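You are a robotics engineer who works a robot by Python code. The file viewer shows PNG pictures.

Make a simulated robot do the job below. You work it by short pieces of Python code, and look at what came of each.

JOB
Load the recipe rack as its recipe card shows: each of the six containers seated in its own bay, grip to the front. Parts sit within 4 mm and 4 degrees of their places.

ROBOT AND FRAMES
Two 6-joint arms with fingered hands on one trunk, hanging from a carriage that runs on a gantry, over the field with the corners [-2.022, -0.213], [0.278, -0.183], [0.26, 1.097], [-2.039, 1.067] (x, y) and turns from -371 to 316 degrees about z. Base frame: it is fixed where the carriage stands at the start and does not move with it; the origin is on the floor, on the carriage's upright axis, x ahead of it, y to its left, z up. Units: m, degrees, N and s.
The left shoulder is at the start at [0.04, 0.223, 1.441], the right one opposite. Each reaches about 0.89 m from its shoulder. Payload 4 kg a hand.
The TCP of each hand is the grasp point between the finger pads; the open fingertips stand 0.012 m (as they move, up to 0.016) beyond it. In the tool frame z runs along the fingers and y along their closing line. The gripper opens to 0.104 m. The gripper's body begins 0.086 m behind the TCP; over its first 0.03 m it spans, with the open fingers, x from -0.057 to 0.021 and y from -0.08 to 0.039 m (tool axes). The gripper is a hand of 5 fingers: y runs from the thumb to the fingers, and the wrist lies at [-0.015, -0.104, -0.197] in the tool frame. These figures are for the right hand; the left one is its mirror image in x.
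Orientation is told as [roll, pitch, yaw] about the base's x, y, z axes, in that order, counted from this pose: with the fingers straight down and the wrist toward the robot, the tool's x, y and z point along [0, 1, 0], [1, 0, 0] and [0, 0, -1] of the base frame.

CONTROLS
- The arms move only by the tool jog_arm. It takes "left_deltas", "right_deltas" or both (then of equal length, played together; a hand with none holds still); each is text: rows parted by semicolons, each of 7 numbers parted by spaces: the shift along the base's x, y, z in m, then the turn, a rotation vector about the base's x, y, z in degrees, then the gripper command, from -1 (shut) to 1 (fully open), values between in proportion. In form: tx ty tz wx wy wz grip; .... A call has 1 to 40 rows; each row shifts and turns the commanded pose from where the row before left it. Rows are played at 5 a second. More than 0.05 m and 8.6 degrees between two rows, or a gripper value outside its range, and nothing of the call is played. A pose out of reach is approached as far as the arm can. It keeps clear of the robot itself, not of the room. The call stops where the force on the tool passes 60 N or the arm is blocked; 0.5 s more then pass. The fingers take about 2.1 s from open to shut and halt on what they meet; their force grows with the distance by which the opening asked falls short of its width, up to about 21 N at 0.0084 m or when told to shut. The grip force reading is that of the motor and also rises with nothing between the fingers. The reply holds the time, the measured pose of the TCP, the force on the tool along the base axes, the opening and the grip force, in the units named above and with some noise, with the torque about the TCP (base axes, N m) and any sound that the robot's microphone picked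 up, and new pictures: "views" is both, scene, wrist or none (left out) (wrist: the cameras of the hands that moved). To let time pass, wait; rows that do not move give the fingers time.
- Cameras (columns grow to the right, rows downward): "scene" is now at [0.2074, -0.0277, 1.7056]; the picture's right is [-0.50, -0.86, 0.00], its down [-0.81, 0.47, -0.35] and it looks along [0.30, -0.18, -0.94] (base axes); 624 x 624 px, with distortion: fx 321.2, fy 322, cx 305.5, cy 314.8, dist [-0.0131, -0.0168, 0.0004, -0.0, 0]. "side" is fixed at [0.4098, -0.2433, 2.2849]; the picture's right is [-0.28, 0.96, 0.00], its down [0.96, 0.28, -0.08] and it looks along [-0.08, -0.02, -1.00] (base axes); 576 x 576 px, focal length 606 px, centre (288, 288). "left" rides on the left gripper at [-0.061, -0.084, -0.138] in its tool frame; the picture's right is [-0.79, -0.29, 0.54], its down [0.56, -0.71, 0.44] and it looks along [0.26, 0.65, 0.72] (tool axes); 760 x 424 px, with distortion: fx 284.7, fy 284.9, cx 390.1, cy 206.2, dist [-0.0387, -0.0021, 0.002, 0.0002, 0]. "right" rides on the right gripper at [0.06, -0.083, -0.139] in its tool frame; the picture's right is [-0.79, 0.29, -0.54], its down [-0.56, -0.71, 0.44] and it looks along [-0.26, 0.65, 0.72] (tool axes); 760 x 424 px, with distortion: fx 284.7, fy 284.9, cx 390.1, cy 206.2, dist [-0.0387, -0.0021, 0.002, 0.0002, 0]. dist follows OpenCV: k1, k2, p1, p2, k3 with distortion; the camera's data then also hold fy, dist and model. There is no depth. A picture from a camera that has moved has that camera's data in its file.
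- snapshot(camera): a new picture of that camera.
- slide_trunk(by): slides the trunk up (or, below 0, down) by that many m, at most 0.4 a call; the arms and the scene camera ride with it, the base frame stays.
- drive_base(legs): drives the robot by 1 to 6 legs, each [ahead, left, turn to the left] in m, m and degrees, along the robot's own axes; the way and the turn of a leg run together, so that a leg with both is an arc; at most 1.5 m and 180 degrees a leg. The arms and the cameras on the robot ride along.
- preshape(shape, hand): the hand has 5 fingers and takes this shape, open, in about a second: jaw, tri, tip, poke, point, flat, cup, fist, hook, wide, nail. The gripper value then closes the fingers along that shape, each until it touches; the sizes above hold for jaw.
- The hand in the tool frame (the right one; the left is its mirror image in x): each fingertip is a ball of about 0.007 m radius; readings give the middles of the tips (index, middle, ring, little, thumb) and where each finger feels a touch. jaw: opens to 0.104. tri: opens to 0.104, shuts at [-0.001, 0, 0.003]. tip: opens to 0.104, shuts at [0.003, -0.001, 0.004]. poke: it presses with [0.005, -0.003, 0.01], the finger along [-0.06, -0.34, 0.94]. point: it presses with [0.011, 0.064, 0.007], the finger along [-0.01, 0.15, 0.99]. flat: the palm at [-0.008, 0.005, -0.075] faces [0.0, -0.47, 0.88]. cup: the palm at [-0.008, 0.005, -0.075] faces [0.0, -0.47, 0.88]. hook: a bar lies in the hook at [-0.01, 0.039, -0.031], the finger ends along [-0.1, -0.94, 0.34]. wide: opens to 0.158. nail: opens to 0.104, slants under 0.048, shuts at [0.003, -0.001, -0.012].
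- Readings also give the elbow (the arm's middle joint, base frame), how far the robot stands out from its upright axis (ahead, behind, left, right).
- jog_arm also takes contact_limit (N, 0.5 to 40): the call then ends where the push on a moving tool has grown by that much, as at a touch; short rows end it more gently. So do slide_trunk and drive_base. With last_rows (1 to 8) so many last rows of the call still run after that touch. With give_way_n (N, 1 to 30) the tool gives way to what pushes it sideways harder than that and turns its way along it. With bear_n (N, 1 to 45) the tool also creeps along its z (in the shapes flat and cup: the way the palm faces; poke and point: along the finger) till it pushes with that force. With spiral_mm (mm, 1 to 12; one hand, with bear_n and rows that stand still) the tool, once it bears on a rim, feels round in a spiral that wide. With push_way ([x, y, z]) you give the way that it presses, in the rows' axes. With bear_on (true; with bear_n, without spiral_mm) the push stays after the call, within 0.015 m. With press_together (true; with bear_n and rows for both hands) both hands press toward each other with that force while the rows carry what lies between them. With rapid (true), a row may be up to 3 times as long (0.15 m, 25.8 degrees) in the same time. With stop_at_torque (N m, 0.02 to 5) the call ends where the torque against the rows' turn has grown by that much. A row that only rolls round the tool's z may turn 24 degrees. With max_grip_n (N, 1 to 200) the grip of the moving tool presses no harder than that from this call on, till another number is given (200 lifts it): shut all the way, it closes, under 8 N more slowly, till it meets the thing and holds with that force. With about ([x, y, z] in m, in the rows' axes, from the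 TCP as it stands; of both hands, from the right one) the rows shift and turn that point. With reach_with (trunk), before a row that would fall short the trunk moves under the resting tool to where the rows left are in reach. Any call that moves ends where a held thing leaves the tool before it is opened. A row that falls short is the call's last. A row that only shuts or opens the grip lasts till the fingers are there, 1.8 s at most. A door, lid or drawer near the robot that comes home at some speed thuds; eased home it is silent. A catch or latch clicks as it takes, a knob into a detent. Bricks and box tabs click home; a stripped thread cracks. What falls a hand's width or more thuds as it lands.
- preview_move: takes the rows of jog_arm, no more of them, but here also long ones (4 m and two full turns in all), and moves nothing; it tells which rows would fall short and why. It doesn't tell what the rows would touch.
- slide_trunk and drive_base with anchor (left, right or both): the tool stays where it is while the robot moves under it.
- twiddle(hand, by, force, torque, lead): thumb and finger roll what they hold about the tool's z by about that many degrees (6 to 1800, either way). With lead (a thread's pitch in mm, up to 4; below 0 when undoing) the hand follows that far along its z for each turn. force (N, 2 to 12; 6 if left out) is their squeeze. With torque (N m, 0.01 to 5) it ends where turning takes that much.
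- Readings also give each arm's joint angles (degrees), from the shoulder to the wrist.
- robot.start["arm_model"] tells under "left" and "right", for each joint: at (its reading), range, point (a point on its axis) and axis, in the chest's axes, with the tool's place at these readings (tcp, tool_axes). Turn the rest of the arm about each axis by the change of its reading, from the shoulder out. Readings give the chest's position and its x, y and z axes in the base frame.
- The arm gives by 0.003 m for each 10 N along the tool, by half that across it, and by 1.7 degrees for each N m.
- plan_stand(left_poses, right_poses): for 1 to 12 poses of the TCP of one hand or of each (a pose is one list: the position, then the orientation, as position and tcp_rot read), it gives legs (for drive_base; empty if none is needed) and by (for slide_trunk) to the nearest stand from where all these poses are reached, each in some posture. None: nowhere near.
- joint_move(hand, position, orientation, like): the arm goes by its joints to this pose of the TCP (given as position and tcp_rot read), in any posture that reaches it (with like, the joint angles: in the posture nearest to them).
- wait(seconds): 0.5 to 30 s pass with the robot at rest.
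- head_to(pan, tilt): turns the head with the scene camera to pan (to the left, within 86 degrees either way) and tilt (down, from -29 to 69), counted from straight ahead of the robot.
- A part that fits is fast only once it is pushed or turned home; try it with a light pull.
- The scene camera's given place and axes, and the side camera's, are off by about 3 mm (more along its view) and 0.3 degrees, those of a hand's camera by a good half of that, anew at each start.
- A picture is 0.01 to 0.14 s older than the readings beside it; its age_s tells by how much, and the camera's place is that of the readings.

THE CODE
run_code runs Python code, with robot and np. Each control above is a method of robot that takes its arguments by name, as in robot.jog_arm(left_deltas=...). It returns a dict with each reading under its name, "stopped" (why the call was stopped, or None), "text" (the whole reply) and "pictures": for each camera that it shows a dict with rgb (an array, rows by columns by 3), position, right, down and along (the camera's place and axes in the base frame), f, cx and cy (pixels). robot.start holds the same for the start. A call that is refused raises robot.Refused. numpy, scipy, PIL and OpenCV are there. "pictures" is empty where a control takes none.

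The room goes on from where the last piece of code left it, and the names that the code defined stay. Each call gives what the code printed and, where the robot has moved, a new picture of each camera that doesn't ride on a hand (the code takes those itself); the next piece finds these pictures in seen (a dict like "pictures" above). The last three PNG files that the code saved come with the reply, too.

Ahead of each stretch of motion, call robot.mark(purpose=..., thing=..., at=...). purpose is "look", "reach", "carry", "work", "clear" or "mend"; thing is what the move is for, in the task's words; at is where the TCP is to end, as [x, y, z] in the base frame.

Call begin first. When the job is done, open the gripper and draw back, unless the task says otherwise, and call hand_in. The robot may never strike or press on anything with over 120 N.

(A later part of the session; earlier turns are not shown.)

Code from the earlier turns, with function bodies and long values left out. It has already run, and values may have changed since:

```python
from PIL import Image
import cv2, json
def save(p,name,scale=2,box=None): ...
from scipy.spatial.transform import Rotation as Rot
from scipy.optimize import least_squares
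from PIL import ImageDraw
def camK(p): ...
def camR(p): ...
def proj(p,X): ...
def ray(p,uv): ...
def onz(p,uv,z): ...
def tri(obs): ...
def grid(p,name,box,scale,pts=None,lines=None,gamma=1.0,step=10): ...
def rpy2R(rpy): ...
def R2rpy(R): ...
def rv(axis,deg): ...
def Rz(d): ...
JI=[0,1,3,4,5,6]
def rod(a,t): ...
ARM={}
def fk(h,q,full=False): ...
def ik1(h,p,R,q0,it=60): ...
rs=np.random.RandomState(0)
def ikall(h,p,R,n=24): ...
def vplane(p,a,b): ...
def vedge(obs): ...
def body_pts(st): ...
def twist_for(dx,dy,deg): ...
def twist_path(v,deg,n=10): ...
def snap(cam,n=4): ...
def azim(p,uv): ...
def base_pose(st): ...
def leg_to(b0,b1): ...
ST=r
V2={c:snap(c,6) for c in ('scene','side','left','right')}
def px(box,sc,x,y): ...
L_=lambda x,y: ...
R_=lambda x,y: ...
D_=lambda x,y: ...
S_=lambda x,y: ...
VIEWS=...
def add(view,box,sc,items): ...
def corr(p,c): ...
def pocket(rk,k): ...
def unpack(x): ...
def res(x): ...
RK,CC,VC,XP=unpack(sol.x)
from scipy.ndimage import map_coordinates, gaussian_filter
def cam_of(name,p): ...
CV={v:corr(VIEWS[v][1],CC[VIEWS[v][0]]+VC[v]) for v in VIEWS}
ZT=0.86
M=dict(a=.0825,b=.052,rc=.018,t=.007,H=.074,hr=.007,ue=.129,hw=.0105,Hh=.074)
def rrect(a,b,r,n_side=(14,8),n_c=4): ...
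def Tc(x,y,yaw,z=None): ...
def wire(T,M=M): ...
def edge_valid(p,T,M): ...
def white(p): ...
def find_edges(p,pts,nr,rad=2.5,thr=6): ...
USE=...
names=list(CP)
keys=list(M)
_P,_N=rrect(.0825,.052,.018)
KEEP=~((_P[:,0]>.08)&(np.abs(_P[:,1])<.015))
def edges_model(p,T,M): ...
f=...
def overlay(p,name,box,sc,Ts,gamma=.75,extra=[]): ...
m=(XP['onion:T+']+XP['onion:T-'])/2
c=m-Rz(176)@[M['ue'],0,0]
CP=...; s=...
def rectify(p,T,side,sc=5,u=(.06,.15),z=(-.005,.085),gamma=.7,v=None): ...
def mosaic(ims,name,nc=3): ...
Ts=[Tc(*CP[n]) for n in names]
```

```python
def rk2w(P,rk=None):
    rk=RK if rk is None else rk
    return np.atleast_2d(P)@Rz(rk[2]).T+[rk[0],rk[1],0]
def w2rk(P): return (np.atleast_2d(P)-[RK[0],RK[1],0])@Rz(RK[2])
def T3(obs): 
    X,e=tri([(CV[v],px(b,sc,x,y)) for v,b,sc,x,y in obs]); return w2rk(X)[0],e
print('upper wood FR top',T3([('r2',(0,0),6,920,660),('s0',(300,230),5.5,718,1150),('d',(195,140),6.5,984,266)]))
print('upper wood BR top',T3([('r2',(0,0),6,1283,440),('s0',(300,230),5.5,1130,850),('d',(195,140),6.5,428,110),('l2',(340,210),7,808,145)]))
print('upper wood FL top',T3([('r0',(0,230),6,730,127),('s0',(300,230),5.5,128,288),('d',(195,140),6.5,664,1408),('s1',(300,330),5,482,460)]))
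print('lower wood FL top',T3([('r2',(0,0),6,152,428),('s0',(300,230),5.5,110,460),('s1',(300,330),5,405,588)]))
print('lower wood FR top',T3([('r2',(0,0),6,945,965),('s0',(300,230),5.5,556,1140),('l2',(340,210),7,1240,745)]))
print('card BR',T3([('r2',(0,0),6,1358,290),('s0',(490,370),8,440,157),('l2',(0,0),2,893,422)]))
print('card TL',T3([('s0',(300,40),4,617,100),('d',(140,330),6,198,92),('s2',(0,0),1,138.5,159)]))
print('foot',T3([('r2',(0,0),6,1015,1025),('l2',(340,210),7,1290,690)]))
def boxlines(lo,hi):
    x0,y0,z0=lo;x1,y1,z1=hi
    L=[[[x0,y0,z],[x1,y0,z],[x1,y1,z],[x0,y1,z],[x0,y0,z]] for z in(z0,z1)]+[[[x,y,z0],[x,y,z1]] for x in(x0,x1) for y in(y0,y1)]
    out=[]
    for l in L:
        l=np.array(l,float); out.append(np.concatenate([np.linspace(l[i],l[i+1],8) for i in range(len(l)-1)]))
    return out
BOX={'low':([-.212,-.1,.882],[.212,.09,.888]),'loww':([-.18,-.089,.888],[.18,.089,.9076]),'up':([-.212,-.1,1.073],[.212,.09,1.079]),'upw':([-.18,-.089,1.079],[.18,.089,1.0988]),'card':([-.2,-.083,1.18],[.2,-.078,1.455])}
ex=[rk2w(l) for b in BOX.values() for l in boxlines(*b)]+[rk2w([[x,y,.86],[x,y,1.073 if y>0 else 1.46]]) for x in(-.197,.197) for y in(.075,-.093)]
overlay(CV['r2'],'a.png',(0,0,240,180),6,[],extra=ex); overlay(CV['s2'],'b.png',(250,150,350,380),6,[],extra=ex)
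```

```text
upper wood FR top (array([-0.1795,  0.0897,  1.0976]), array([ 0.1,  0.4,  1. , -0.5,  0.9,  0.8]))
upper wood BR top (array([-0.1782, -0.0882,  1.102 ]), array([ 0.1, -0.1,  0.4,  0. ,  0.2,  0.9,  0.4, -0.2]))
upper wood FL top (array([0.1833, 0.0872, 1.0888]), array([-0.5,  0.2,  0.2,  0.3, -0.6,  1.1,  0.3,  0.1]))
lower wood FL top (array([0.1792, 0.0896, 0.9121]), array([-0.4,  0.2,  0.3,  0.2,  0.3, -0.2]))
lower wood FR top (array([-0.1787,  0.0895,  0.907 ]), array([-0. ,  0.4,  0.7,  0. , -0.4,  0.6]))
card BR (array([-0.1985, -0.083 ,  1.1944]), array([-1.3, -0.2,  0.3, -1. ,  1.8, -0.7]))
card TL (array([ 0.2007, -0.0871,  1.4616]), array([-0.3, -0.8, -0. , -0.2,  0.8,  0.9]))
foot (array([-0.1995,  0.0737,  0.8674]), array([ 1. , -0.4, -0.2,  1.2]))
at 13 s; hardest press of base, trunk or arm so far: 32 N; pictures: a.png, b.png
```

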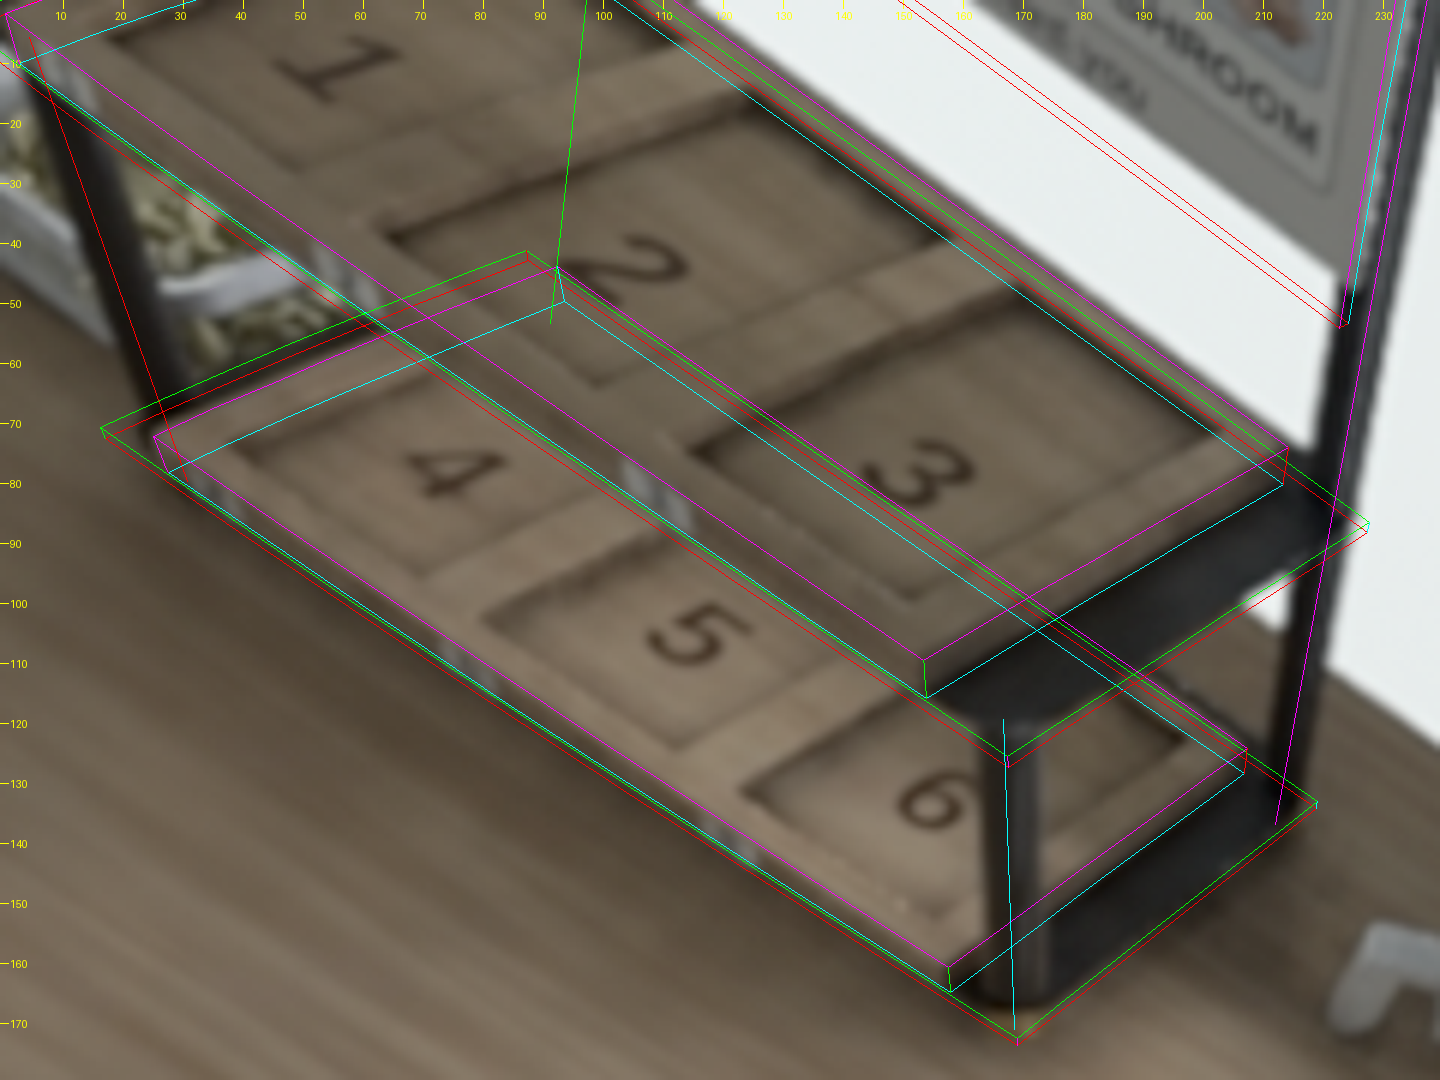

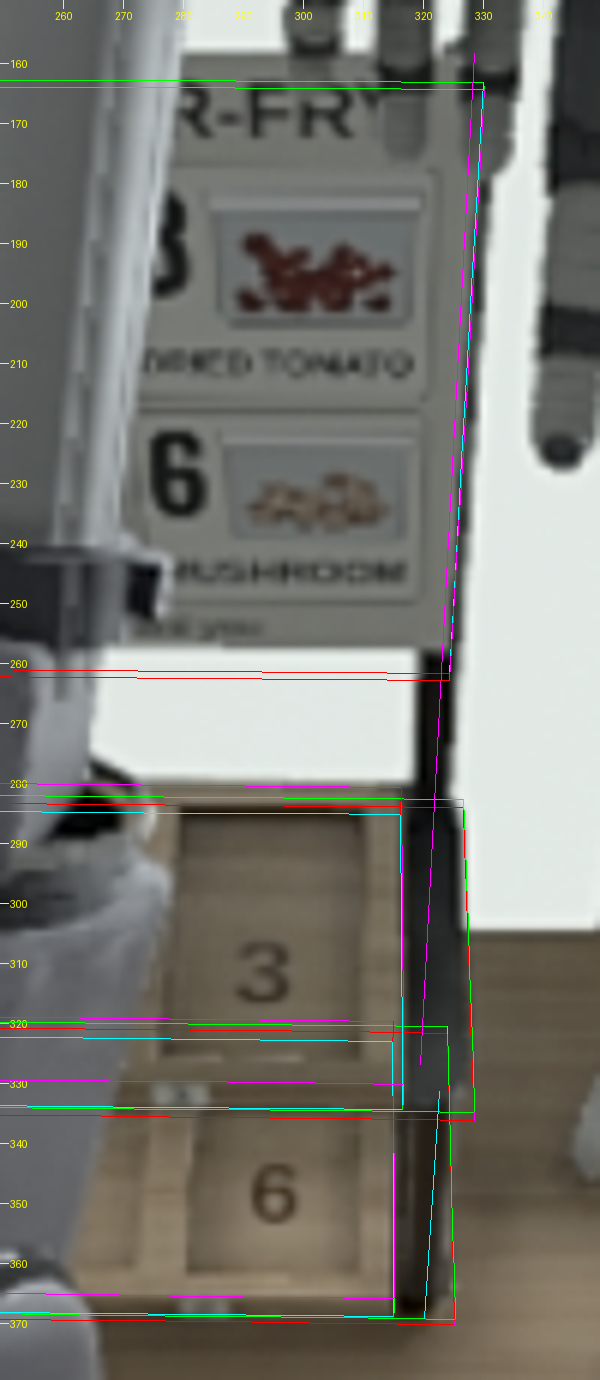

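```python
BOXES=[([-.212,-.1,.86],[.212,.09,.888]),([-.18,-.089,.888],[.18,.09,.9076]),([-.212,-.1,1.072],[.212,.09,1.079]),([-.18,-.089,1.079],[.18,.09,1.0988]),([-.2,-.09,1.193],[.2,-.08,1.465])]
BOXES+=[([x-.012,y-.012,.86],[x+.012,y+.012,1.073 if y>0 else 1.465]) for x in(-.199,.199) for y in(.074,-.095)]
def sdbox(P,lo,hi):
    c=(np.array(lo)+hi)/2; h=(np.array(hi)-lo)/2; q=np.abs(P-c)-h
    return np.linalg.norm(np.maximum(q,0),axis=1)+np.minimum(q.max(1),0)
def env_d(P,conts={},table=True):
    Q=w2rk(P); d={'rack':np.min([sdbox(Q,*b) for b in BOXES],axis=0),'wall':0.806-(P[:,1]-.06)*.0165-P[:,0],'window':P[:,1]+.53}
    if table: d['table']=sdbox(P,[-1,-.52,0],[.81,.065,ZT])
    for n,(R,t) in conts.items():
        L=(P-t)@R; d[n]=np.minimum(sdbox(L,[-.0815,-.052,0],[.0815,.052,.073]),sdbox(L,[.08,-.011,.005],[.138,.011,.073]))
    return d
def seg(a,b,r,n): return [np.r_[np.array(a)+(np.array(b)-np.array(a))*s,r if np.isscalar(r) else r[0]+(r[1]-r[0])*s] for s in np.linspace(0,1,n)]
def hand_spheres(h,op=.06):
    S=[]; y=op/2+.007
    for xk,xt,zt in [(.012,.009,.004),(-.008,-.01,.004),(-.028,-.029,0),(-.047,-.05,-.015)]:
        k=[xk,.016,-.075]; pip=[(xk+xt)/2,.02+y*.6,-.04+zt/2]
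        S+=seg([xk*.6-.006,-.055,-.135],k,(.022,.015),5)+seg(k,pip,.011,3)+seg(pip,[xt,y,zt],(.011,.008),4)
    S+=seg([.003,-.04,-.095],[.003,-.03-y*.5,-.05],(.023,.015),3)+seg([.003,-.03-y*.5,-.05],[0,-y,.003],(.014,.008),4)
    S+=[np.r_[-.015,-.0715,-.153,.038],np.r_[-.015,-.1046,-.197,.058],np.r_[.062,-.088,-.145,.021],np.r_[.03,-.085,-.155,.014]]
    S=np.array(S)
    if h=='left': S[:,0]*=-1
    return S
HS={h:hand_spheres(h) for h in ARM}
def chestT(b): return Rz(b[2]),np.array([b[0],b[1],b[3]])
def arm_spheres(h,q,b):
    Rb,tb=chestT(b); p,R,P,A=fk(h,q,True)
    wend=P[3]+A[3]*((P[4]-P[3])@A[3])
    S=np.array(seg(P[1],P[2],.06,6)+[np.r_[P[2],.08],np.r_[P[3],.065]]+seg(P[3],wend,.042,5)+[np.r_[wend,.05]])
    H=HS[h].copy(); H[:,:3]=H[:,:3]@R.T+p
    S=np.r_[S,H]; S[:,:3]=S[:,:3]@Rb.T+tb; return S
def clear(h,q,b,conts={}):
    S=arm_spheres(h,q,b); d=env_d(S[:,:3],conts); return {k:float((v-S[:,3]).min()) for k,v in d.items()}
def graspT(h,p,u,z,side=None):
    # tool pose in the container's frame; side=+1: wrist on +v. Index finger toward the container.
    side=(1 if h=='left' else -1) if side is None else side
    zt=np.array([-np.sin(np.radians(p)),0,-np.cos(np.radians(p))]); yt=np.array([0,-side,0.]); xt=np.cross(yt,zt)
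    R=np.c_[xt,yt,zt]; return R,np.array([u,0,z])-R@[0,0,.003]
def mul(A,B): return A[0]@B[0],A[0]@B[1]+A[1]
def inv(A): return A[0].T,-A[0].T@A[1]
def bayT(n,dy=0,dz=0,dx=0):
    z=(RK[6] if n<=3 else RK[7]); return Rz(RK[2]+90),rk2w([(1-(n-1)%3)*RK[3]+dx,dy,0])[0]+[0,0,z+dz]
def up(T,dz): return T[0],T[1]+[0,0,dz]
def interp(A,B,s):
    return Rot.from_rotvec(Rot.from_matrix(B[0]@A[0].T).as_rotvec()*s).as_matrix()@A[0],A[1]+(B[1]-A[1])*s
def ikw(h,T,b,q0,it=30):
    Rb,tb=chestT(b); return ik1(h,Rb.T@(T[1]-tb),Rb.T@T[0],q0,it)
def margin(h,q):
    rng=ARM[h]['rng']; return min((q-rng[:,0]).min(),(rng[:,1]-q).min(),abs(q[4])*.8,q[2]-15)
def track(h,Ts,b,q0):
    qs=[]; q=q0
    for T in Ts:
        q,e=ikw(h,T,b,q)
        if e>1e-3: return None
        qs.append(q)
    return np.array(qs)
def hand_clear(h,T,conts={},op=.06):
    H=hand_spheres(h,op); P=H[:,:3]@T[0].T+T[1]; d=env_d(P,conts); return {k:round(float((v-H[:,3]).min()),3) for k,v in d.items()}
CT={n:Tc(*CP[n]) for n in names}
for p in (20,25,30,35):
    print(p,'mush',hand_clear('left',mul(CT['mush'],graspT('left',p,.116,.063))),'spr',hand_clear('left',mul(CT['sprouts'],graspT('left',p,.116,.063)))['rack'],'bay',hand_clear('left',mul(bayT(5,0,.012),graspT('left',p,.116,.063)))['rack'])
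for p in (-15,-10,0,10,20):
    for u in (.102,.116):
        print(p,u,{n:hand_clear('left',mul(CT[n],graspT('left',p,u,.066)))['wall'] for n in('tomato','ginger','empty')})
```

```text
20 mush {'rack': 0.017, 'wall': 0.766, 'window': 0.148, 'table': 0.048} spr 0.029 bay 0.027
25 mush {'rack': 0.004, 'wall': 0.757, 'window': 0.149, 'table': 0.045} spr 0.024 bay 0.034
30 mush {'rack': -0.007, 'wall': 0.744, 'window': 0.149, 'table': 0.043} spr 0.02 bay 0.042
35 mush {'rack': -0.013, 'wall': 0.731, 'window': 0.149, 'table': 0.041} spr 0.017 bay 0.049
-15 0.102 {'tomato': 0.049, 'ginger': 0.106, 'empty': 0.065}
-15 0.116 {'tomato': 0.035, 'ginger': 0.092, 'empty': 0.051}
-10 0.102 {'tomato': 0.032, 'ginger': 0.103, 'empty': 0.063}
-10 0.116 {'tomato': 0.019, 'ginger': 0.089, 'empty': 0.049}
0 0.102 {'tomato': -0.002, 'ginger': 0.083, 'empty': 0.045}
0 0.116 {'tomato': -0.015, 'ginger': 0.069, 'empty': 0.031}
10 0.102 {'tomato': -0.035, 'ginger': 0.049, 'empty': 0.01}
10 0.116 {'tomato': -0.048, 'ginger': 0.035, 'empty': -0.004}
20 0.102 {'tomato': -0.066, 'ginger': 0.016, 'empty': -0.023}
20 0.116 {'tomato': -0.08, 'ginger': 0.002, 'empty': -0.037}
at 13 s; hardest press of base, trunk or arm so far: 32 N; pictures: none, as the robot has not moved
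```

```python
import time
BAY={'ginger':1,'empty':2,'tomato':3,'sprouts':4,'onion':5,'mush':6}
PL={'onion':('right',30,.115,.0635),'sprouts':('left',30,.115,.0635),'mush':('left',20,.114,.065),'tomato':('left',-10,.101,.066),'ginger':('left',10,.112,.066),'empty':('left',0,.108,.066)}
def keyposes(n):
    h,p,u,z=PL[n]; G=graspT(h,p,u,z); C=CT[n]; k=BAY[n]
    pre=bayT(k,.19,.014) if k>3 else bayT(k,.1,.03)
    L=up(C,.06 if k>3 else .27)
    Cs=[up(C,.1),C,L]+[interp(L,pre,s) for s in(.33,.66,1)]+[bayT(k,0,.012),bayT(k,0,-.009)]
    return h,[mul(c,G) for c in Cs]
def search(n,xs,ys,hs,zs,top=8):
    h,Ts=keyposes(n); out=[]
    seeds=[np.array(s,float) for s in([20,20,70,0,-50,0],[20,20,70,60,50,-60],[20,20,70,-60,50,60],[20,30,70,60,-50,-60],[20,30,70,-60,-50,60],[20,30,70,130,50,-100],[20,30,70,-130,50,100])]
    for x in xs:
      for y in ys:
        for hd in hs:
          for z in zs:
            b=(x,y,hd,z); Rb,tb=chestT(b); sh=Rb@[.04,.223 if h=='left' else -.223,0]+tb
            d=[np.linalg.norm(T[1]+T[0]@[0,-.1046,-.197]-sh) for T in Ts]
            if max(d)>.64 or min(d)<.3: continue
            found=[]
            for s in seeds:
                q,e=ikw(h,Ts[0],b,s,15)
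                if e>1e-3 or any(np.abs(q-o).max()<5 for o in found): continue
                found.append(q); qs=track(h,Ts,b,q)
                if qs is not None: out.append((min(margin(h,q) for q in qs),b,qs))
                if len(found)>=2: break
    out.sort(key=lambda o:-o[0]); return out
t0=time.time()
RES={}
RES['onion']=search('onion',[.1,.27],[.25,.35,.45],[-120,-105,-90],[1.3,1.4,1.5])
for m_,b,qs in RES['onion'][:12]: print(round(m_),b,qs[1].round(),qs[-1].round(),np.abs(np.diff(qs,axis=0)).max().round())
print(time.time()-t0)
```

```text
0.5727427005767822
at 13 s; hardest press of base, trunk or arm so far: 32 N; pictures: none, as the robot has not moved
```

```python
h,Ts=keyposes('onion')
for T in Ts: print(T[1],R2rpy(T[0]).round(),(T[1]+T[0]@[0,-.1046,-.197]))
t0=time.time()
RES['onion']=search('onion',[.0,.1,.2,.27],[.15,.25,.35,.45],[-150,-135,-120,-105,-90],[1.2,1.3,1.4,1.5])
for m_,b,qs in RES['onion'][:12]: print(round(m_),b,qs[1].round(),qs[-1].round(),np.abs(np.diff(qs,axis=0)).max().round())
print(time.time()-t0)
```

```text
[-0.2309 -0.0518  1.0261] [ 30.   0. -95.] [-0.3202  0.0608  1.1967]
[-0.2309 -0.0518  0.9261] [ 30.   0. -95.] [-0.3202  0.0608  1.0967]
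[-0.2309 -0.0518  0.9861] [ 30.   0. -95.] [-0.3202  0.0608  1.1567]
[-0.0886 -0.0156  0.9866] [  30.    0. -123.] [-0.1151  0.1256  1.1572]
[0.0763 0.006  0.9871] [  30.    0. -150.] [0.1188 0.1433 1.1577]
[0.2601 0.0037 0.9877] [  30.    0. -179.] [0.3631 0.1038 1.1583]
[ 0.263  -0.1863  0.9857] [  30.    0. -179.] [ 0.366  -0.0862  1.1563]
[ 0.263  -0.1863  0.9647] [  30.    0. -179.] [ 0.366  -0.0862  1.1353]
2.172506332397461
at 13 s; hardest press of base, trunk or arm so far: 32 N; pictures: none, as the robot has not moved
```

```python
t0=time.time()
RES['onion']=search('onion',[.0,.1,.2,.27],[.25,.35,.45],[-75,-60,-45,-30],[1.2,1.35,1.5])
for m_,b,qs in RES['onion'][:8]: print(round(m_),b,qs[1].round(),qs[-1].round(),np.abs(np.diff(qs,axis=0)).max().round())
print(time.time()-t0)
for n in ('sprouts','mush'):
    RES[n]=search(n,[-.2,-.1,.0,.1,.2],[.3,.4,.5],[-120,-105,-90,-75,-60],[1.2,1.35,1.5]); print(n)
    for m_,b,qs in RES[n][:8]: print(round(m_),b,qs[1].round(),qs[-1].round(),np.abs(np.diff(qs,axis=0)).max().round())
print(time.time()-t0)
```

```text
2.394247531890869
sprouts
20 (-0.1, 0.4, -105, 1.5) [ 10.  -2.  75.  15. -41.  20.] [  0.  27.  71. -20. -60. 128.] 50.0
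19 (-0.2, 0.5, -90, 1.35) [ 37.  -4.  62.  21. -59.  10.] [ 45.  19.  39. -23. -54.  99.] 57.0
18 (-0.2, 0.4, -90, 1.5) [ 20.  -3.  63.  27. -45.  -0.] [ 25.  20.  42. -27. -41. 113.] 47.0
18 (-0.2, 0.5, -90, 1.2) [ 43.  -5.  79.  18. -81.  18.] [ 50.  22.  58. -17. -76.  87.] 55.0
17 (0.0, 0.5, -120, 1.5) [ 22.   5.  55.  11. -31.  36.] [  2.  31.  65. -17. -66. 137.] 46.0
16 (-0.2, 0.3, -90, 1.5) [  2.  -5.  87.  24. -50.   2.] [  2.  26.  71. -18. -50. 115.] 61.0
11 (0.0, 0.5, -105, 1.35) [ 31. -10.  69.   2. -55.  29.] [ 22.  19.  78. -24. -82. 111.] 41.0
11 (0.0, 0.4, -120, 1.5) [  4.  -0.  78.   1. -37.  42.] [-18.  33.  87. -16. -73. 146.] 44.0
mush
25 (-0.2, 0.3, -105, 1.5) [ 12.   3.  68. -16. -42.  59.] [ -8.  11.  93. -30. -81. 118.] 32.0
24 (-0.2, 0.4, -120, 1.5) [ 16.  19.  56.  -6. -38.  70.] [-10.  30.  87. -12. -84. 133.] 31.0
23 (-0.1, 0.4, -120, 1.5) [ 23.  10.  50. -21. -39.  77.] [ -1.  15.  85. -26. -89. 129.] 28.0
12 (-0.1, 0.3, -120, 1.5) [  4.   6.  76. -24. -48.  78.] [-16.  10. 101. -31. -91. 131.] 28.0
10 (-0.2, 0.3, -120, 1.5) [ -4.  18.  81. -11. -45.  78.] [-27.  28. 103. -14. -87. 141.] 29.0
10 (-0.2, 0.3, -90, 1.5) [ 24. -10.  50. -23. -35.  51.] [  5.  -4.  80. -44. -72. 107.] 32.0
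10 (-0.2, 0.4, -90, 1.35) [ 43. -10.  48. -18. -51.  46.] [ 25.  -4.  81. -42. -88.  94.] 39.0
6 (-0.1, 0.4, -105, 1.35) [ 34.  -5.  64. -21. -59.  57.] [  17.   -0.   93.  -42. -100.  101.] 33.0
13.009290933609009
at 13 s; hardest press of base, trunk or arm so far: 32 N; pictures: none, as the robot has not moved
```

```python
def dense(Ts,k=3):
    return [Ts[0]]+[interp(Ts[i],Ts[i+1],s) for i in range(len(Ts)-1) for s in np.arange(1,k+1)/k]
def evalb(ns,b,seeds=None):
    tot=1e9; Q=[]
    for n in ns:
        h,Ts=keyposes(n); best=(-99,None); sg=1 if h=='left' else -1
        for s in (seeds or ([0,25,70,-20*sg,-60,120*sg],[10,20,70,60*sg,-60,60*sg],[10,20,70,-60*sg,-60,120*sg])):
            q,e=ikw(h,Ts[-1],b,np.array(s,float),25)
            if e>1e-3: continue
            qs=track(h,Ts[::-1],b,q)
            if qs is not None: best=(min(margin(h,q) for q in qs),qs[::-1]); break
        tot=min(tot,best[0]); Q.append(best[1])
    return tot,Q
def opt(ns,lo,hi,N=150,N2=100,seeds=None):
    best=(-100,None,None)
    for i in range(N+N2):
        b=rs.uniform(lo,hi) if i<N or best[1] is None else np.clip(best[1]+rs.randn(4)*[.025,.025,4,.025],lo,hi)
        m_,Q=evalb(ns,b,seeds)
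        if m_>best[0]: best=(m_,b,Q)
    return best
t0=time.time()
for ns,lo,hi in [(['sprouts','mush'],[-.3,.25,-130,1.35],[0,.5,-95,1.58]),(['onion'],[0,.15,-90,1.3],[.26,.5,-20,1.6])]:
    m_,b,Q=opt(ns,lo,hi); print(ns,m_,b)
    for qs in Q: print(None if qs is None else qs.round())
print(time.time()-t0)
```

```text
['sprouts', 'mush'] 21.007049500842186 [ -0.2445   0.3433 -95.       1.5115]
[[  3.   8.  99.  29. -61.  16.]
 [  5.   7.  80.  34. -46.   4.]
 [  4.   7.  92.  30. -55.  12.]
 [-20.  26. 103.  14. -36.  58.]
 [-36.  41.  98. -18. -33. 122.]
 [-40.  49.  90. -14. -46. 151.]
 [  6.  33.  61. -12. -46. 115.]
 [  8.  31.  54. -15. -42. 117.]]
[[ 26.  -2.  67. -10. -52.  44.]
 [ 31.  -1.  38. -16. -29.  52.]
 [ 27.  -1.  58. -11. -44.  46.]
 [  4.   0.  86. -23. -56.  68.]
 [-12.   3. 101. -32. -65.  90.]
 [-24.   7. 109. -34. -75. 113.]
 [  8.   7.  78. -33. -74. 108.]
 [  9.   7.  73. -34. -71. 111.]]
['onion'] -99 [  0.0129   0.1856 -80.6078   1.395 ]
None
39.28264355659485
at 13 s; hardest press of base, trunk or arm so far: 32 N; pictures: none, as the robot has not moved
```

```python
t0=time.time()
for ns,lo,hi in [(['tomato'],[0,0,-110,1.35],[.26,.45,-40,1.62]),(['ginger','empty'],[0,-.1,-110,1.35],[.26,.35,-40,1.62])]:
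    m_,b,Q=opt(ns,lo,hi); print(ns,m_,b)
    for qs in Q: print(None if qs is None else qs.round())
print(time.time()-t0)
```

```text
['tomato'] -99 [  0.0563   0.3878 -43.04     1.4935]
None
['ginger', 'empty'] -99 [   0.2506    0.1335 -106.32      1.5342]
None
None
50.80702805519104
at 13 s; hardest press of base, trunk or arm so far: 32 N; pictures: none, as the robot has not moved
```

```python
def best_stands(h,Ts,xs,ys,hs,zs,top=6,seeds=None):
    out=[]
    seeds=seeds or [[10,20,70,a,b,c] for a,b,c in [(0,-60,0),(20,-60,-120),(-20,-60,120),(60,-70,-100),(-60,-70,100),(140,70,-20),(-140,70,20),(90,70,0),(-90,70,0)]]
    for x in xs:
      for y in ys:
        for hd in hs:
          for z in zs:
            b=(x,y,hd,z); Rb,tb=chestT(b); sh=Rb@[.04,.223 if h=='left' else -.223,0]+tb
            d=[np.linalg.norm(T[1]+T[0]@[0,-.1046,-.197]-sh) for T in Ts]
            if max(d)>.65 or min(d)<.28: continue
            found=[]
            for s in seeds:
                q,e=ikw(h,Ts[0],b,np.array(s,float),14)
                if e>1e-3 or any(np.abs(q-o).max()<5 for o in found): continue
                found.append(q); qs=track(h,Ts,b,q)
                if qs is not None: out.append((min(margin(h,q) for q in qs),b,qs))
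                if len(found)>=2: break
    out.sort(key=lambda o:-o[0])
    for m_,b,qs in out[:top]: print(round(m_),b,qs[0].round(),qs[-1].round())
    return out
t0=time.time()
for h in ('right','left'):
    G=graspT(h,30,.115,.0635,side=-1); print(h)
    o=best_stands(h,[mul(c,G) for c in (bayT(5,0,-.009),bayT(5,.19,.014))],[.26] if h=='right' else [0,.13,.26],[.2,.3,.4,.5],[-105,-90,-75,-60,-45,-30],[1.3,1.4,1.5,1.6])
    o=best_stands(h,[mul(c,G) for c in (CT['onion'],up(CT['onion'],.1))],[-.1,.094] if h=='right' else [-.5,-.3,-.1],[.35,.5],[-120,-105,-88,-70],[1.4,1.5])
print(time.time()-t0)
```

```text
right
14 (0.26, 0.4, -45, 1.6) [  9.  10.  68. 144.  86. -32.] [-16.  -9.  99. 126.  91. -34.]
12 (0.26, 0.5, -45, 1.5) [ 19.   7.  57. -39. -85. 148.] [ -6. -11.  92. -56. -94. 144.]
10 (0.26, 0.5, -30, 1.5) [  2.  22.  74. -20. -94. 157.] [ -17.    2.  102.  -40. -105.  155.]
9 (0.26, 0.5, -45, 1.4) [  18.    8.   77.  -38. -100.  136.] [  -3.  -14.  107.  -61. -104.  129.]
9 (0.26, 0.3, -30, 1.6) [-13.  15.  90. 153.  98. -19.] [-31. -14. 107. 125.  95. -21.]
8 (0.26, 0.4, -45, 1.5) [  4.  13.  92. 146. 103. -43.] [-20. -15. 120. 119.  98. -50.]
39 (0.094, 0.5, -88, 1.4) [  7.  26.  91.  48. -57.  12.] [  8.  33. 105.  49. -66.  25.]
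38 (0.094, 0.5, -88, 1.5) [ 12.  21.  70.  54. -47.  -5.] [  7.  26.  91.  48. -57.  12.]
33 (0.094, 0.35, -105, 1.5) [  2.  10.  87.  46. -58. -11.] [  0.  12. 106.  43. -70.   2.]
31 (-0.1, 0.5, -70, 1.5) [ -7.  13.  91.  23. -38.  30.] [ -9.  18. 109.  21. -53.  40.]
28 (0.094, 0.35, -88, 1.5) [-18.  28.  98.  55. -38.   6.] [-25.  41. 116.  48. -40.  28.]
26 (0.094, 0.5, -105, 1.5) [ 32.   3.  45.  45. -50. -22.] [ 26.   3.  73.  36. -66.  -5.]
left
36 (0.13, 0.5, -105, 1.4) [  26.   24.   62. -120.   63.   75.] [  -6.   36.  108. -119.   59.  101.]
36 (0, 0.5, -105, 1.5) [  27.   26.   55.   66.  -62. -112.] [-18.  40. 108.  66. -47. -85.]
36 (0, 0.4, -90, 1.4) [  22.   23.   68. -116.   73.   66.] [ -13.   43.  108. -103.   59.   83.]
35 (0, 0.3, -90, 1.6) [   7.   12.   72.   58.  -61. -119.] [ -28.   19.  107.   61.  -54. -113.]
35 (0.13, 0.4, -105, 1.5) [   8.   22.   70. -115.   53.   70.] [ -25.   28.  107. -120.   44.   86.]
35 (0, 0.5, -90, 1.3) [  45.   19.   50. -123.   79.   66.] [  13.   37.  101. -107.   79.   91.]
35 (-0.5, 0.5, -120, 1.5) [-15.  18.  88. -29. -55.  36.] [-18.  26. 109. -20. -72.  31.]
27 (-0.5, 0.5, -105, 1.4) [ -0.   4.  98. -29. -65.   6.] [  5.   5. 112. -26. -82.  -4.]
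27 (-0.5, 0.5, -105, 1.5) [  0.   4.  78. -37. -49.  19.] [ -0.   4.  98. -29. -65.   6.]
19 (-0.5, 0.35, -120, 1.5) [-37.  10. 103. -43. -53.  45.] [-41.  14. 125. -35. -68.  35.]
19 (-0.5, 0.35, -105, 1.5) [-24.  -1.  99. -44. -47.  22.] [-25.  -4. 119. -37. -61.   6.]
19 (-0.5, 0.5, -120, 1.4) [-18.  26. 109. -20. -72.  31.] [-19.  39. 125.  -8. -89.  33.]
13.982754945755005
at 13 s; hardest press of base, trunk or arm so far: 32 N; pictures: none, as the robot has not moved
```

```python
def toolT(st,h='left'): return rpy2R(st[h+'_tcp_rot']),np.array(st[h+'_position'],float)
def qof(st,h='left'): return np.array(st[h+'_joint angles'],float)[JI]
def bof(st):
    c=st['chest position']; return np.array([c[0],c[1],st['robot x, y, heading'][2],c[2]])
def fkw(h,q,b): 
    p,R=fk(h,q); return mul(chestT(b),(R,p))
Tl=toolT(ST); CAMT=mul(inv(Tl),(camR(V2['left']).T,V2['left']['position']))
print(CAMT, fkw('left',qof(ST),bof(ST))[1],Tl[1])
def fakecam(T):
    R,t=mul(T,CAMT); p=dict(V2['left']); p.pop('wh',None); p['position']=t; p['right'],p['down'],p['along']=R.T; return p
def rack_lines():
    L=[]
    for n in range(1,7):
        c=[pocket(RK,f'{n}{k}') for k in('FL','FR','BR','BL','FL')]
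        L.append(np.concatenate([np.linspace(c[i],c[i+1],6) for i in range(4)]))
    return L
def fakeview(T,Cs,rack=True):
    p=fakecam(T); L=[l for C in Cs for l in wire(C)]+(rack_lines() if rack else [])
    out=[]
    for l in L:
        c=(l-p['position'])@camR(p).T; ok=c[:,2]>.45*np.linalg.norm(c,axis=1)
        if ok.sum()>1: out.append(proj(p,l[ok]))
    return grid(p,None,(0,0,760,424),1,lines=out,step=0)
G=graspT('left',30,.115,.0635)
mosaic([fakeview(mul(up(CT['sprouts'],dz),G),[CT['sprouts']]) for dz in(.12,.05,0)]+[fakeview(mul(c,G),[c]) for c in(bayT(4,.19,.014),bayT(4,.08,.012),bayT(4,0,.012))],'a.png',2)
B1=np.array([-.22,.36,-98,1.5])
for n in('sprouts','mush'):
    m_,Q=evalb([n],B1); print(n,m_); print(Q[0].round())
qr,e=ikw('left',mul(up(CT['sprouts'],.24),G),B1,np.array([3,8,99,29,-61,16.])); print(qr,e,fkw('left',qr,bof(ST))[1])
q0=qof(ST); b0=bof(ST)
for s in np.linspace(0,1,9):
    q=q0+(qr-q0)*s; print(round(s,2),fkw('left',q,b0)[1].round(2),{k:round(v,2) for k,v in clear('left',q,b0).items()})
def drive_clear(b0,b1,ql,qrr,conts={},held=None,n=8):
    leg=leg_to(b0[:3],b1[:3]); res={}
    for x,y,a in twist_path(leg[:2],leg[2],n):
        xy=b0[:2]+Rz(b0[2])[:2,:2]@[x,y]; b=np.r_[xy,b0[2]+a,b0[3]]
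        for h,q in(('left',ql),('right',qrr)):
            for k,v in clear(h,q,b,conts).items(): res[h[0]+':'+k]=min(res.get(h[0]+':'+k,9),round(v,3))
        if held is not None:
            for k,v in cont_clear(mul(fkw('left',ql,b),inv(held)),conts).items(): res['c:'+k]=min(res.get('c:'+k,9),v)
        res['xmax']=max(res.get('xmax',-9),round(b[0],3))
    return leg,res
_P,_N=rrect(.0815,.052,.024); _B,_=rrect(.072,.042,.018)
CPTS=np.r_[np.c_[_P,np.full(len(_P),.073)],np.c_[_P,np.full(len(_P),.06)],np.c_[_B,np.zeros(len(_B))],[[.138,0,.005],[.129,0,.072]]]
def cont_clear(C,conts={}): return {k:round(float(v.min()),3) for k,v in env_d(CPTS@C[0].T+C[1],conts).items()}
print(drive_clear(b0,B1,qr,qof(ST,'right'),CT))
```

```text
(array([[-0.7892,  0.5578,  0.2569],
       [-0.2871, -0.705 ,  0.6485],
       [ 0.5428,  0.438 ,  0.7166]]), array([-0.0608, -0.0842, -0.1373])) [ 0.061  -0.1393  1.5407] [ 0.0611 -0.1379  1.5405]
sprouts 15.54689599834316
[[  4.   8. 100.  26. -61.  20.]
 [  5.   6.  81.  30. -46.   9.]
 [  4.   7.  93.  27. -55.  16.]
 [-21.  25. 105.   9. -39.  64.]
 [-39.  41. 102. -19. -37. 127.]
 [-44.  52.  95. -14. -51. 156.]
 [  3.  35.  66. -10. -51. 119.]
 [  4.  33.  61. -13. -47. 120.]]
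mush 22.126190333269005
[[ 27.  -1.  67. -11. -53.  47.]
 [ 31.  -1.  39. -17. -31.  56.]
 [ 27.  -1.  58. -13. -46.  50.]
 [  5.   0.  87. -25. -58.  71.]
 [-11.   2. 102. -33. -68.  92.]
 [-24.   5. 111. -36. -79. 113.]
 [  9.   7.  80. -33. -78. 110.]
 [  9.   7.  75. -34. -74. 112.]]
[ 10.3711  10.9756 118.1078  25.7147 -83.0011  30.6798] 0.0 [ 0.3443 -0.0241  1.1669]
0.0 [ 0.06 -0.14  1.54] {'rack': 0.21, 'wall': 0.42, 'window': 0.34, 'table': 0.57}
0.12 [ 0.16 -0.25  1.54] {'rack': 0.12, 'wall': 0.42, 'window': 0.24, 'table': 0.51}
0.25 [ 0.26 -0.3   1.57] {'rack': 0.11, 'wall': 0.42, 'window': 0.21, 'table': 0.46}
0.38 [ 0.32 -0.29  1.6 ] {'rack': 0.13, 'wall': 0.42, 'window': 0.23, 'table': 0.41}
0.5 [ 0.31 -0.26  1.6 ] {'rack': 0.15, 'wall': 0.42, 'window': 0.26, 'table': 0.37}
0.62 [ 0.27 -0.22  1.54] {'rack': 0.15, 'wall': 0.41, 'window': 0.28, 'table': 0.34}
0.75 [ 0.25 -0.18  1.41] {'rack': 0.16, 'wall': 0.37, 'window': 0.3, 'table': 0.33}
0.88 [ 0.28 -0.12  1.28] {'rack': 0.18, 'wall': 0.34, 'window': 0.36, 'table': 0.34}
1.0 [ 0.34 -0.02  1.17] {'rack': 0.16, 'wall': 0.32, 'window': 0.46, 'table': 0.28}
([0.15368697673039158, -0.304442173807093, -9.900000000000006], {'l:rack': 0.051, 'l:wall': 0.317, 'l:window': 0.28, 'l:table': 0.258, 'l:sprouts': 0.213, 'l:onion': 0.226, 'l:mush': 0.227, 'l:tomato': 0.251, 'l:ginger': 0.294, 'l:empty': 0.399, 'r:rack': 0.542, 'r:wall': 0.869, 'r:window': 0.462, 'r:table': 0.642, 'r:sprouts': 0.619, 'r:onion': 0.601, 'r:mush': 0.708, 'r:tomato': 0.945, 'r:ginger': 1.019, 'r:empty': 1.091, 'xmax': np.float64(0.092)})
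at 13 s; hardest press of base, trunk or arm so far: 32 N; pictures: a.png
```

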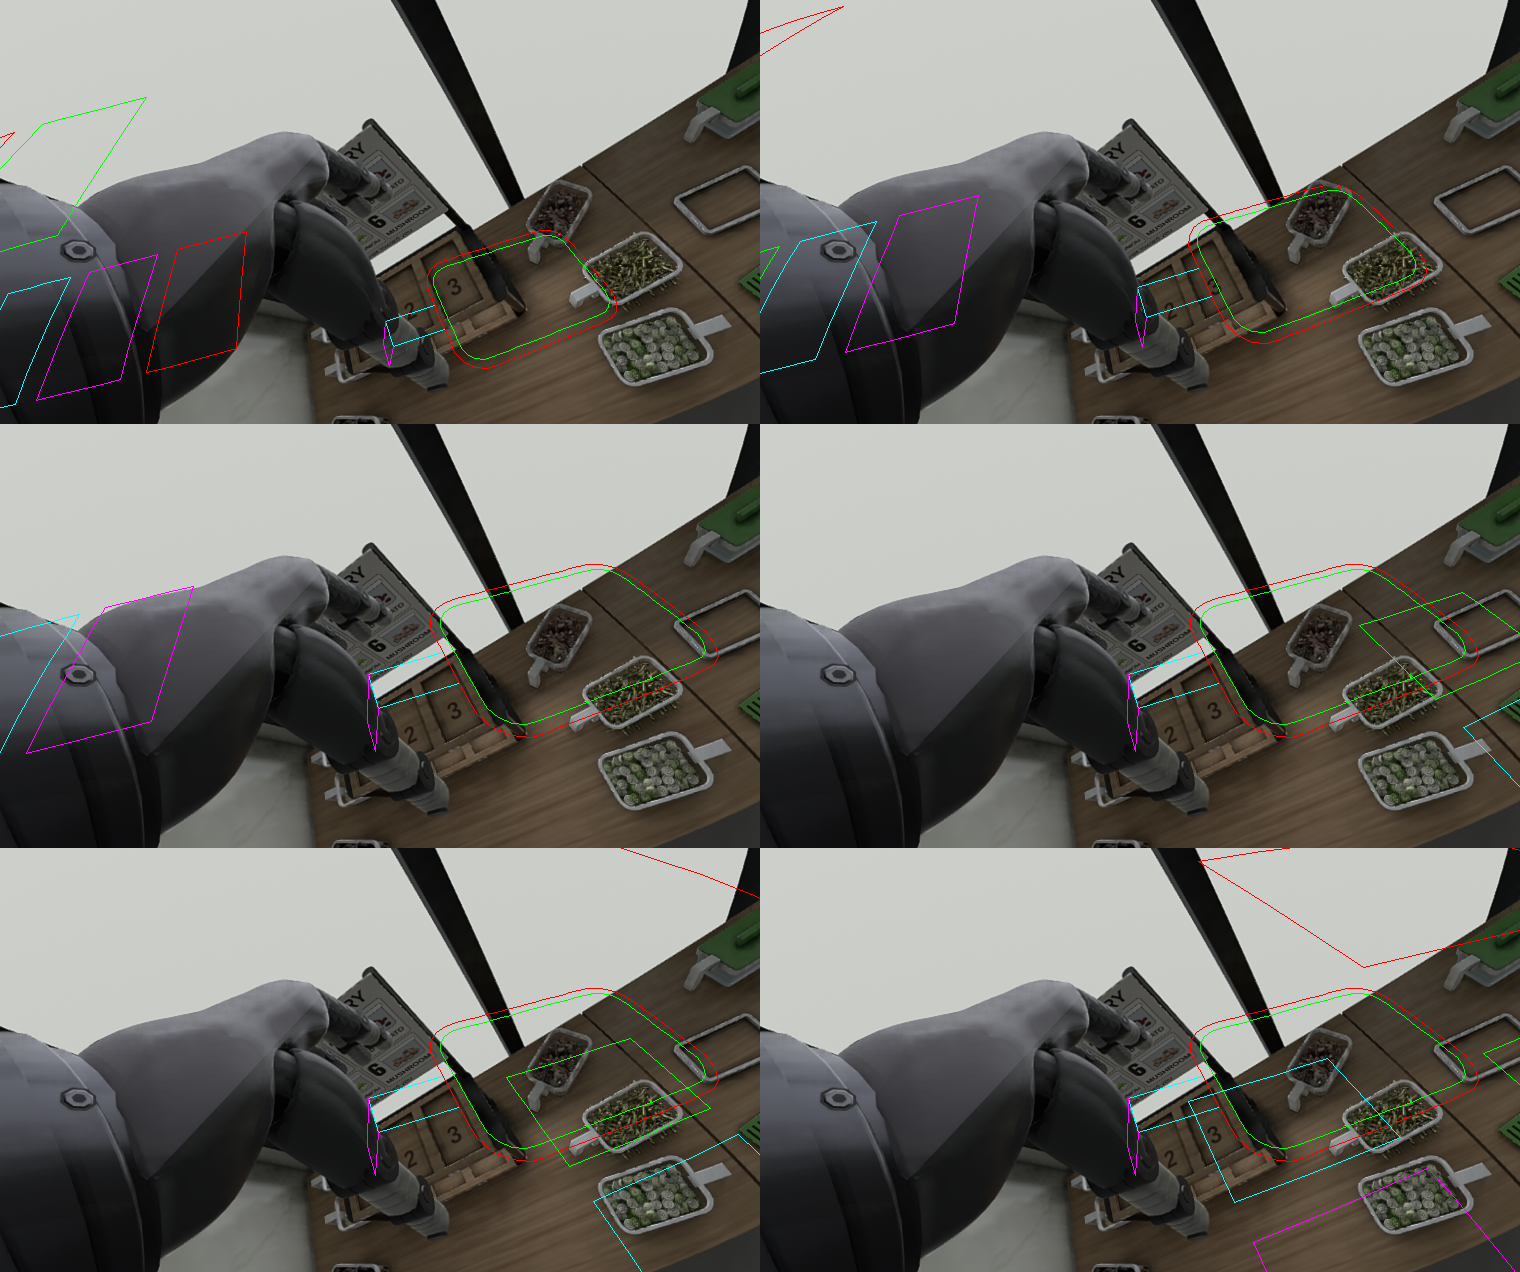

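```python
B1=np.array([-.235,.36,-96,1.5])
G=graspT('left',30,.115,.0635)
qr,e=ikw('left',mul(up(CT['sprouts'],.24),G),B1,np.array([3,8,99,29,-61,16.]))
Tr=fkw('left',qr,bof(ST))
def q7(q): return [float(q[0]),float(q[1]),0.]+[float(a) for a in q[2:]]
def brief(r,h='left'):
    print('t',r['t'],'stopped:',r['stopped'],'| pos',r[h+'_position'],'rot',r[h+'_tcp_rot'],'F',r[h+'_contact_force'],'M',r[h+'_wrist_torque'],'open',r[h+'_opening'],r[h+'_grip_force'],'q',r[h+'_joint angles'],'base',r['robot x, y, heading'],r['chest position'][2])
    known=('t:','left_','right_','trunk travel','robot x','stands out','chest ','head pan','hardest press','stops so far')
    for l in r['text'].split('\n'):
        if not l.startswith(known) or 'touch' in l or 'mean' in l: print('   ',l)
robot.mark(purpose='reach',thing='bean sprouts container',at=[float(a) for a in mul(CT['sprouts'],G)[1]])
r=robot.joint_move(hand='left',position=[float(a) for a in Tr[1]],orientation=[float(a) for a in R2rpy(Tr[0])],like=q7(qr)); brief(r); ST=r
leg,cl=drive_clear(bof(ST),B1,qof(ST),qof(ST,'right'),CT); print(leg,cl)
if r['stopped'] is None and min(v for k,v in cl.items() if k!='xmax')>.035:
    r=robot.drive_base(legs=[leg]); brief(r); ST=r
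```

```text
t 18.5 stopped: None | pos [0.341, -0.0321, 1.1675] rot [-30.1, -0.3, -79.3] F [0.0, -0.1, -0.2] M [-0.02, -0.02, -0.01] open 0.1038 0.1 q [11.7, 10.8, 0.0, 116.5, 26.9, -83.0, 28.9] base [0.0938, 0.4982, -88.1] 1.5006
[0.15013479395439966, -0.3222950369508774, -7.900000000000006] {'l:rack': 0.051, 'l:wall': 0.315, 'l:window': 0.28, 'l:table': 0.26, 'l:sprouts': 0.213, 'l:onion': 0.225, 'l:mush': 0.227, 'l:tomato': 0.252, 'l:ginger': 0.291, 'l:empty': 0.396, 'r:rack': 0.543, 'r:wall': 0.869, 'r:window': 0.445, 'r:table': 0.639, 'r:sprouts': 0.621, 'r:onion': 0.602, 'r:mush': 0.709, 'r:tomato': 0.945, 'r:ginger': 1.019, 'r:empty': 1.091, 'xmax': np.float64(0.092)}
t 21.0 stopped: None | pos [-0.0576, -0.1966, 1.1675] rot [-30.1, -0.2, -87.3] F [0.0, -0.3, -0.3] M [0.01, -0.01, 0.01] open 0.1038 0.1 q [11.8, 10.7, 0.0, 116.5, 26.9, -83.0, 28.8] base [-0.2316, 0.362, -96.1] 1.5003
at 21 s; hardest press of base, trunk or arm so far: 32 N; pictures: scene, side
```

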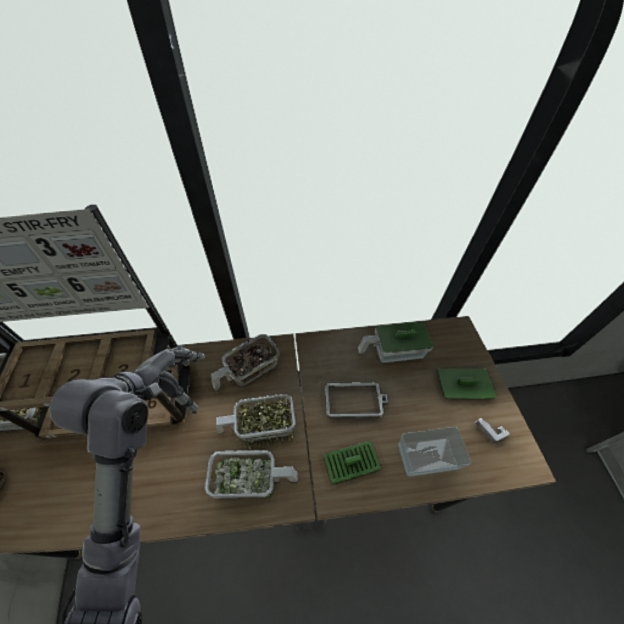

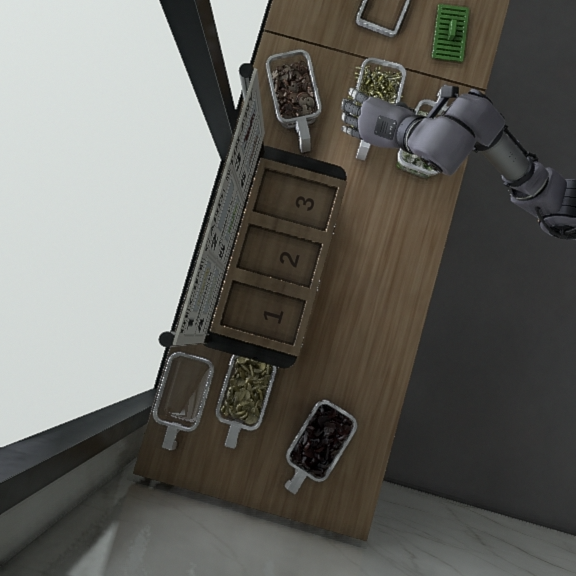

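```python
r=robot.head_to(pan=30,tilt=58); ST=r
def look(cam,n=4):
    global ST
    rs_=[robot.snapshot(camera=cam) for i in range(n)]; ps=[a['pictures'][cam] for a in rs_]
    p=dict(ps[-1]); p['rgb']=np.mean([q['rgb'].astype(float) for q in ps],axis=0).round().astype(np.uint8)
    for k in ('position','right','down','along'): p[k]=np.mean([q[k] for q in ps],axis=0)
    if 'left_position' in rs_[-1]:
        ST=dict(rs_[-1])
        for k in('left_position','left_contact_force','left_wrist_torque'): ST[k]=np.mean([a[k] for a in rs_],axis=0)
        ST['left_tcp_rot']=R2rpy(Rot.from_matrix([rpy2R(a['left_tcp_rot']) for a in rs_]).mean().as_matrix())
    p['raw']=dict(p); p['cam']=cam; q=corr(p,CC[cam]); q['st']=ST; return q
def pose6(T0,x): return Rot.from_rotvec(x[3:6]).as_matrix()@T0[0],T0[1]+x[:3]
def fit_cont(ps,T0,dof=(0,1,2,5),rads=(6,4,3,2,2),mask=None,verbose=True):
    T=T0; dof=list(dof)
    for rad in rads:
        data=[]
        for p in ps:
            pts,nr=edges_model(p,T,M); e,ok=find_edges(p,pts,nr,rad); ok&=edge_valid(p,T,M)
            if mask is not None: ok&=mask(p,e)
            data.append((p,e,nr,ok))
        def f(y):
            x=np.zeros(6); x[dof]=y; TT=pose6(T,x)
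            return np.concatenate([((edges_model(p,TT,M)[0]-e)*nr).sum(1)[ok] for p,e,nr,ok in data])
        s=least_squares(f,np.zeros(len(dof)),loss='cauchy',f_scale=max(.5,rad/4),x_scale=.001,max_nfev=10)
        x=np.zeros(6); x[dof]=s.x; T=pose6(T,x)
    if verbose: print('fit',T[1],'rpy',Rot.from_matrix(T[0]).as_euler('xyz',degrees=True).round(2),'n',len(s.fun),'med',np.median(np.abs(s.fun)).round(2))
    return T
l3=look('left'); s3=look('scene')
print(ST['left_position'],ST['left_tcp_rot'])
for n in('sprouts','onion','mush'):
    print(n,CT[n][1],CP[n][2]); fit_cont([l3],CT[n],rads=(3,2,2)); fit_cont([l3,s3,CV['l2'],CV['r2'],CV['d']],CT[n],rads=(3,2,2))
overlay(l3,'a.png',(0,0,760,424),2,[CT[n] for n in('sprouts','onion','mush')])
overlay(s3,'b.png',(100,150,500,500),3.5,[CT[n] for n in('sprouts','onion','mush')],extra=rack_lines())
for dz in(.24,.2,.16,.12,.08,.04,0): print(dz,hand_clear('left',mul(up(CT['sprouts'],dz),G),{'onion':CT['onion'],'mush':CT['mush']}))
```

```text
[-0.0593, -0.1968, 1.1668] [-30.1, -0.3, -87.3]
sprouts [-0.1773 -0.2019  0.86  ] 2.4469546122385255
fit [-0.179  -0.2016  0.859 ] rpy [0.   0.   2.44] n 93 med 0.16
fit [-0.1773 -0.2014  0.8613] rpy [0.   0.   2.36] n 541 med 0.3
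onion [-0.1148 -0.0616  0.86  ] 175.16190619413797
fit [-0.1218 -0.061   0.8456] rpy [  0.     0.   175.88] n 6 med 0.03
fit [-0.1148 -0.0616  0.8593] rpy [  0.     0.   175.24] n 454 med 0.21
mush [-0.141  -0.3928  0.86  ] 29.055656790504656
fit [-0.1428 -0.3928  0.8592] rpy [ 0.    0.   28.78] n 98 med 0.11
fit [-0.1417 -0.3928  0.8591] rpy [ 0.    0.   28.92] n 495 med 0.31
0.24 {'rack': 0.088, 'wall': 0.704, 'window': 0.28, 'table': 0.284, 'onion': 0.226, 'mush': 0.226}
0.2 {'rack': 0.062, 'wall': 0.704, 'window': 0.28, 'table': 0.244, 'onion': 0.187, 'mush': 0.189}
0.16 {'rack': 0.04, 'wall': 0.704, 'window': 0.28, 'table': 0.204, 'onion': 0.148, 'mush': 0.154}
0.12 {'rack': 0.02, 'wall': 0.704, 'window': 0.28, 'table': 0.164, 'onion': 0.11, 'mush': 0.121}
0.08 {'rack': 0.021, 'wall': 0.704, 'window': 0.28, 'table': 0.124, 'onion': 0.074, 'mush': 0.094}
0.04 {'rack': 0.021, 'wall': 0.704, 'window': 0.28, 'table': 0.084, 'onion': 0.044, 'mush': 0.077}
0 {'rack': 0.021, 'wall': 0.704, 'window': 0.28, 'table': 0.044, 'onion': 0.027, 'mush': 0.07}
at 22 s; hardest press of base, trunk or arm so far: 32 N; pictures: scene, side, a.png, b.png
```

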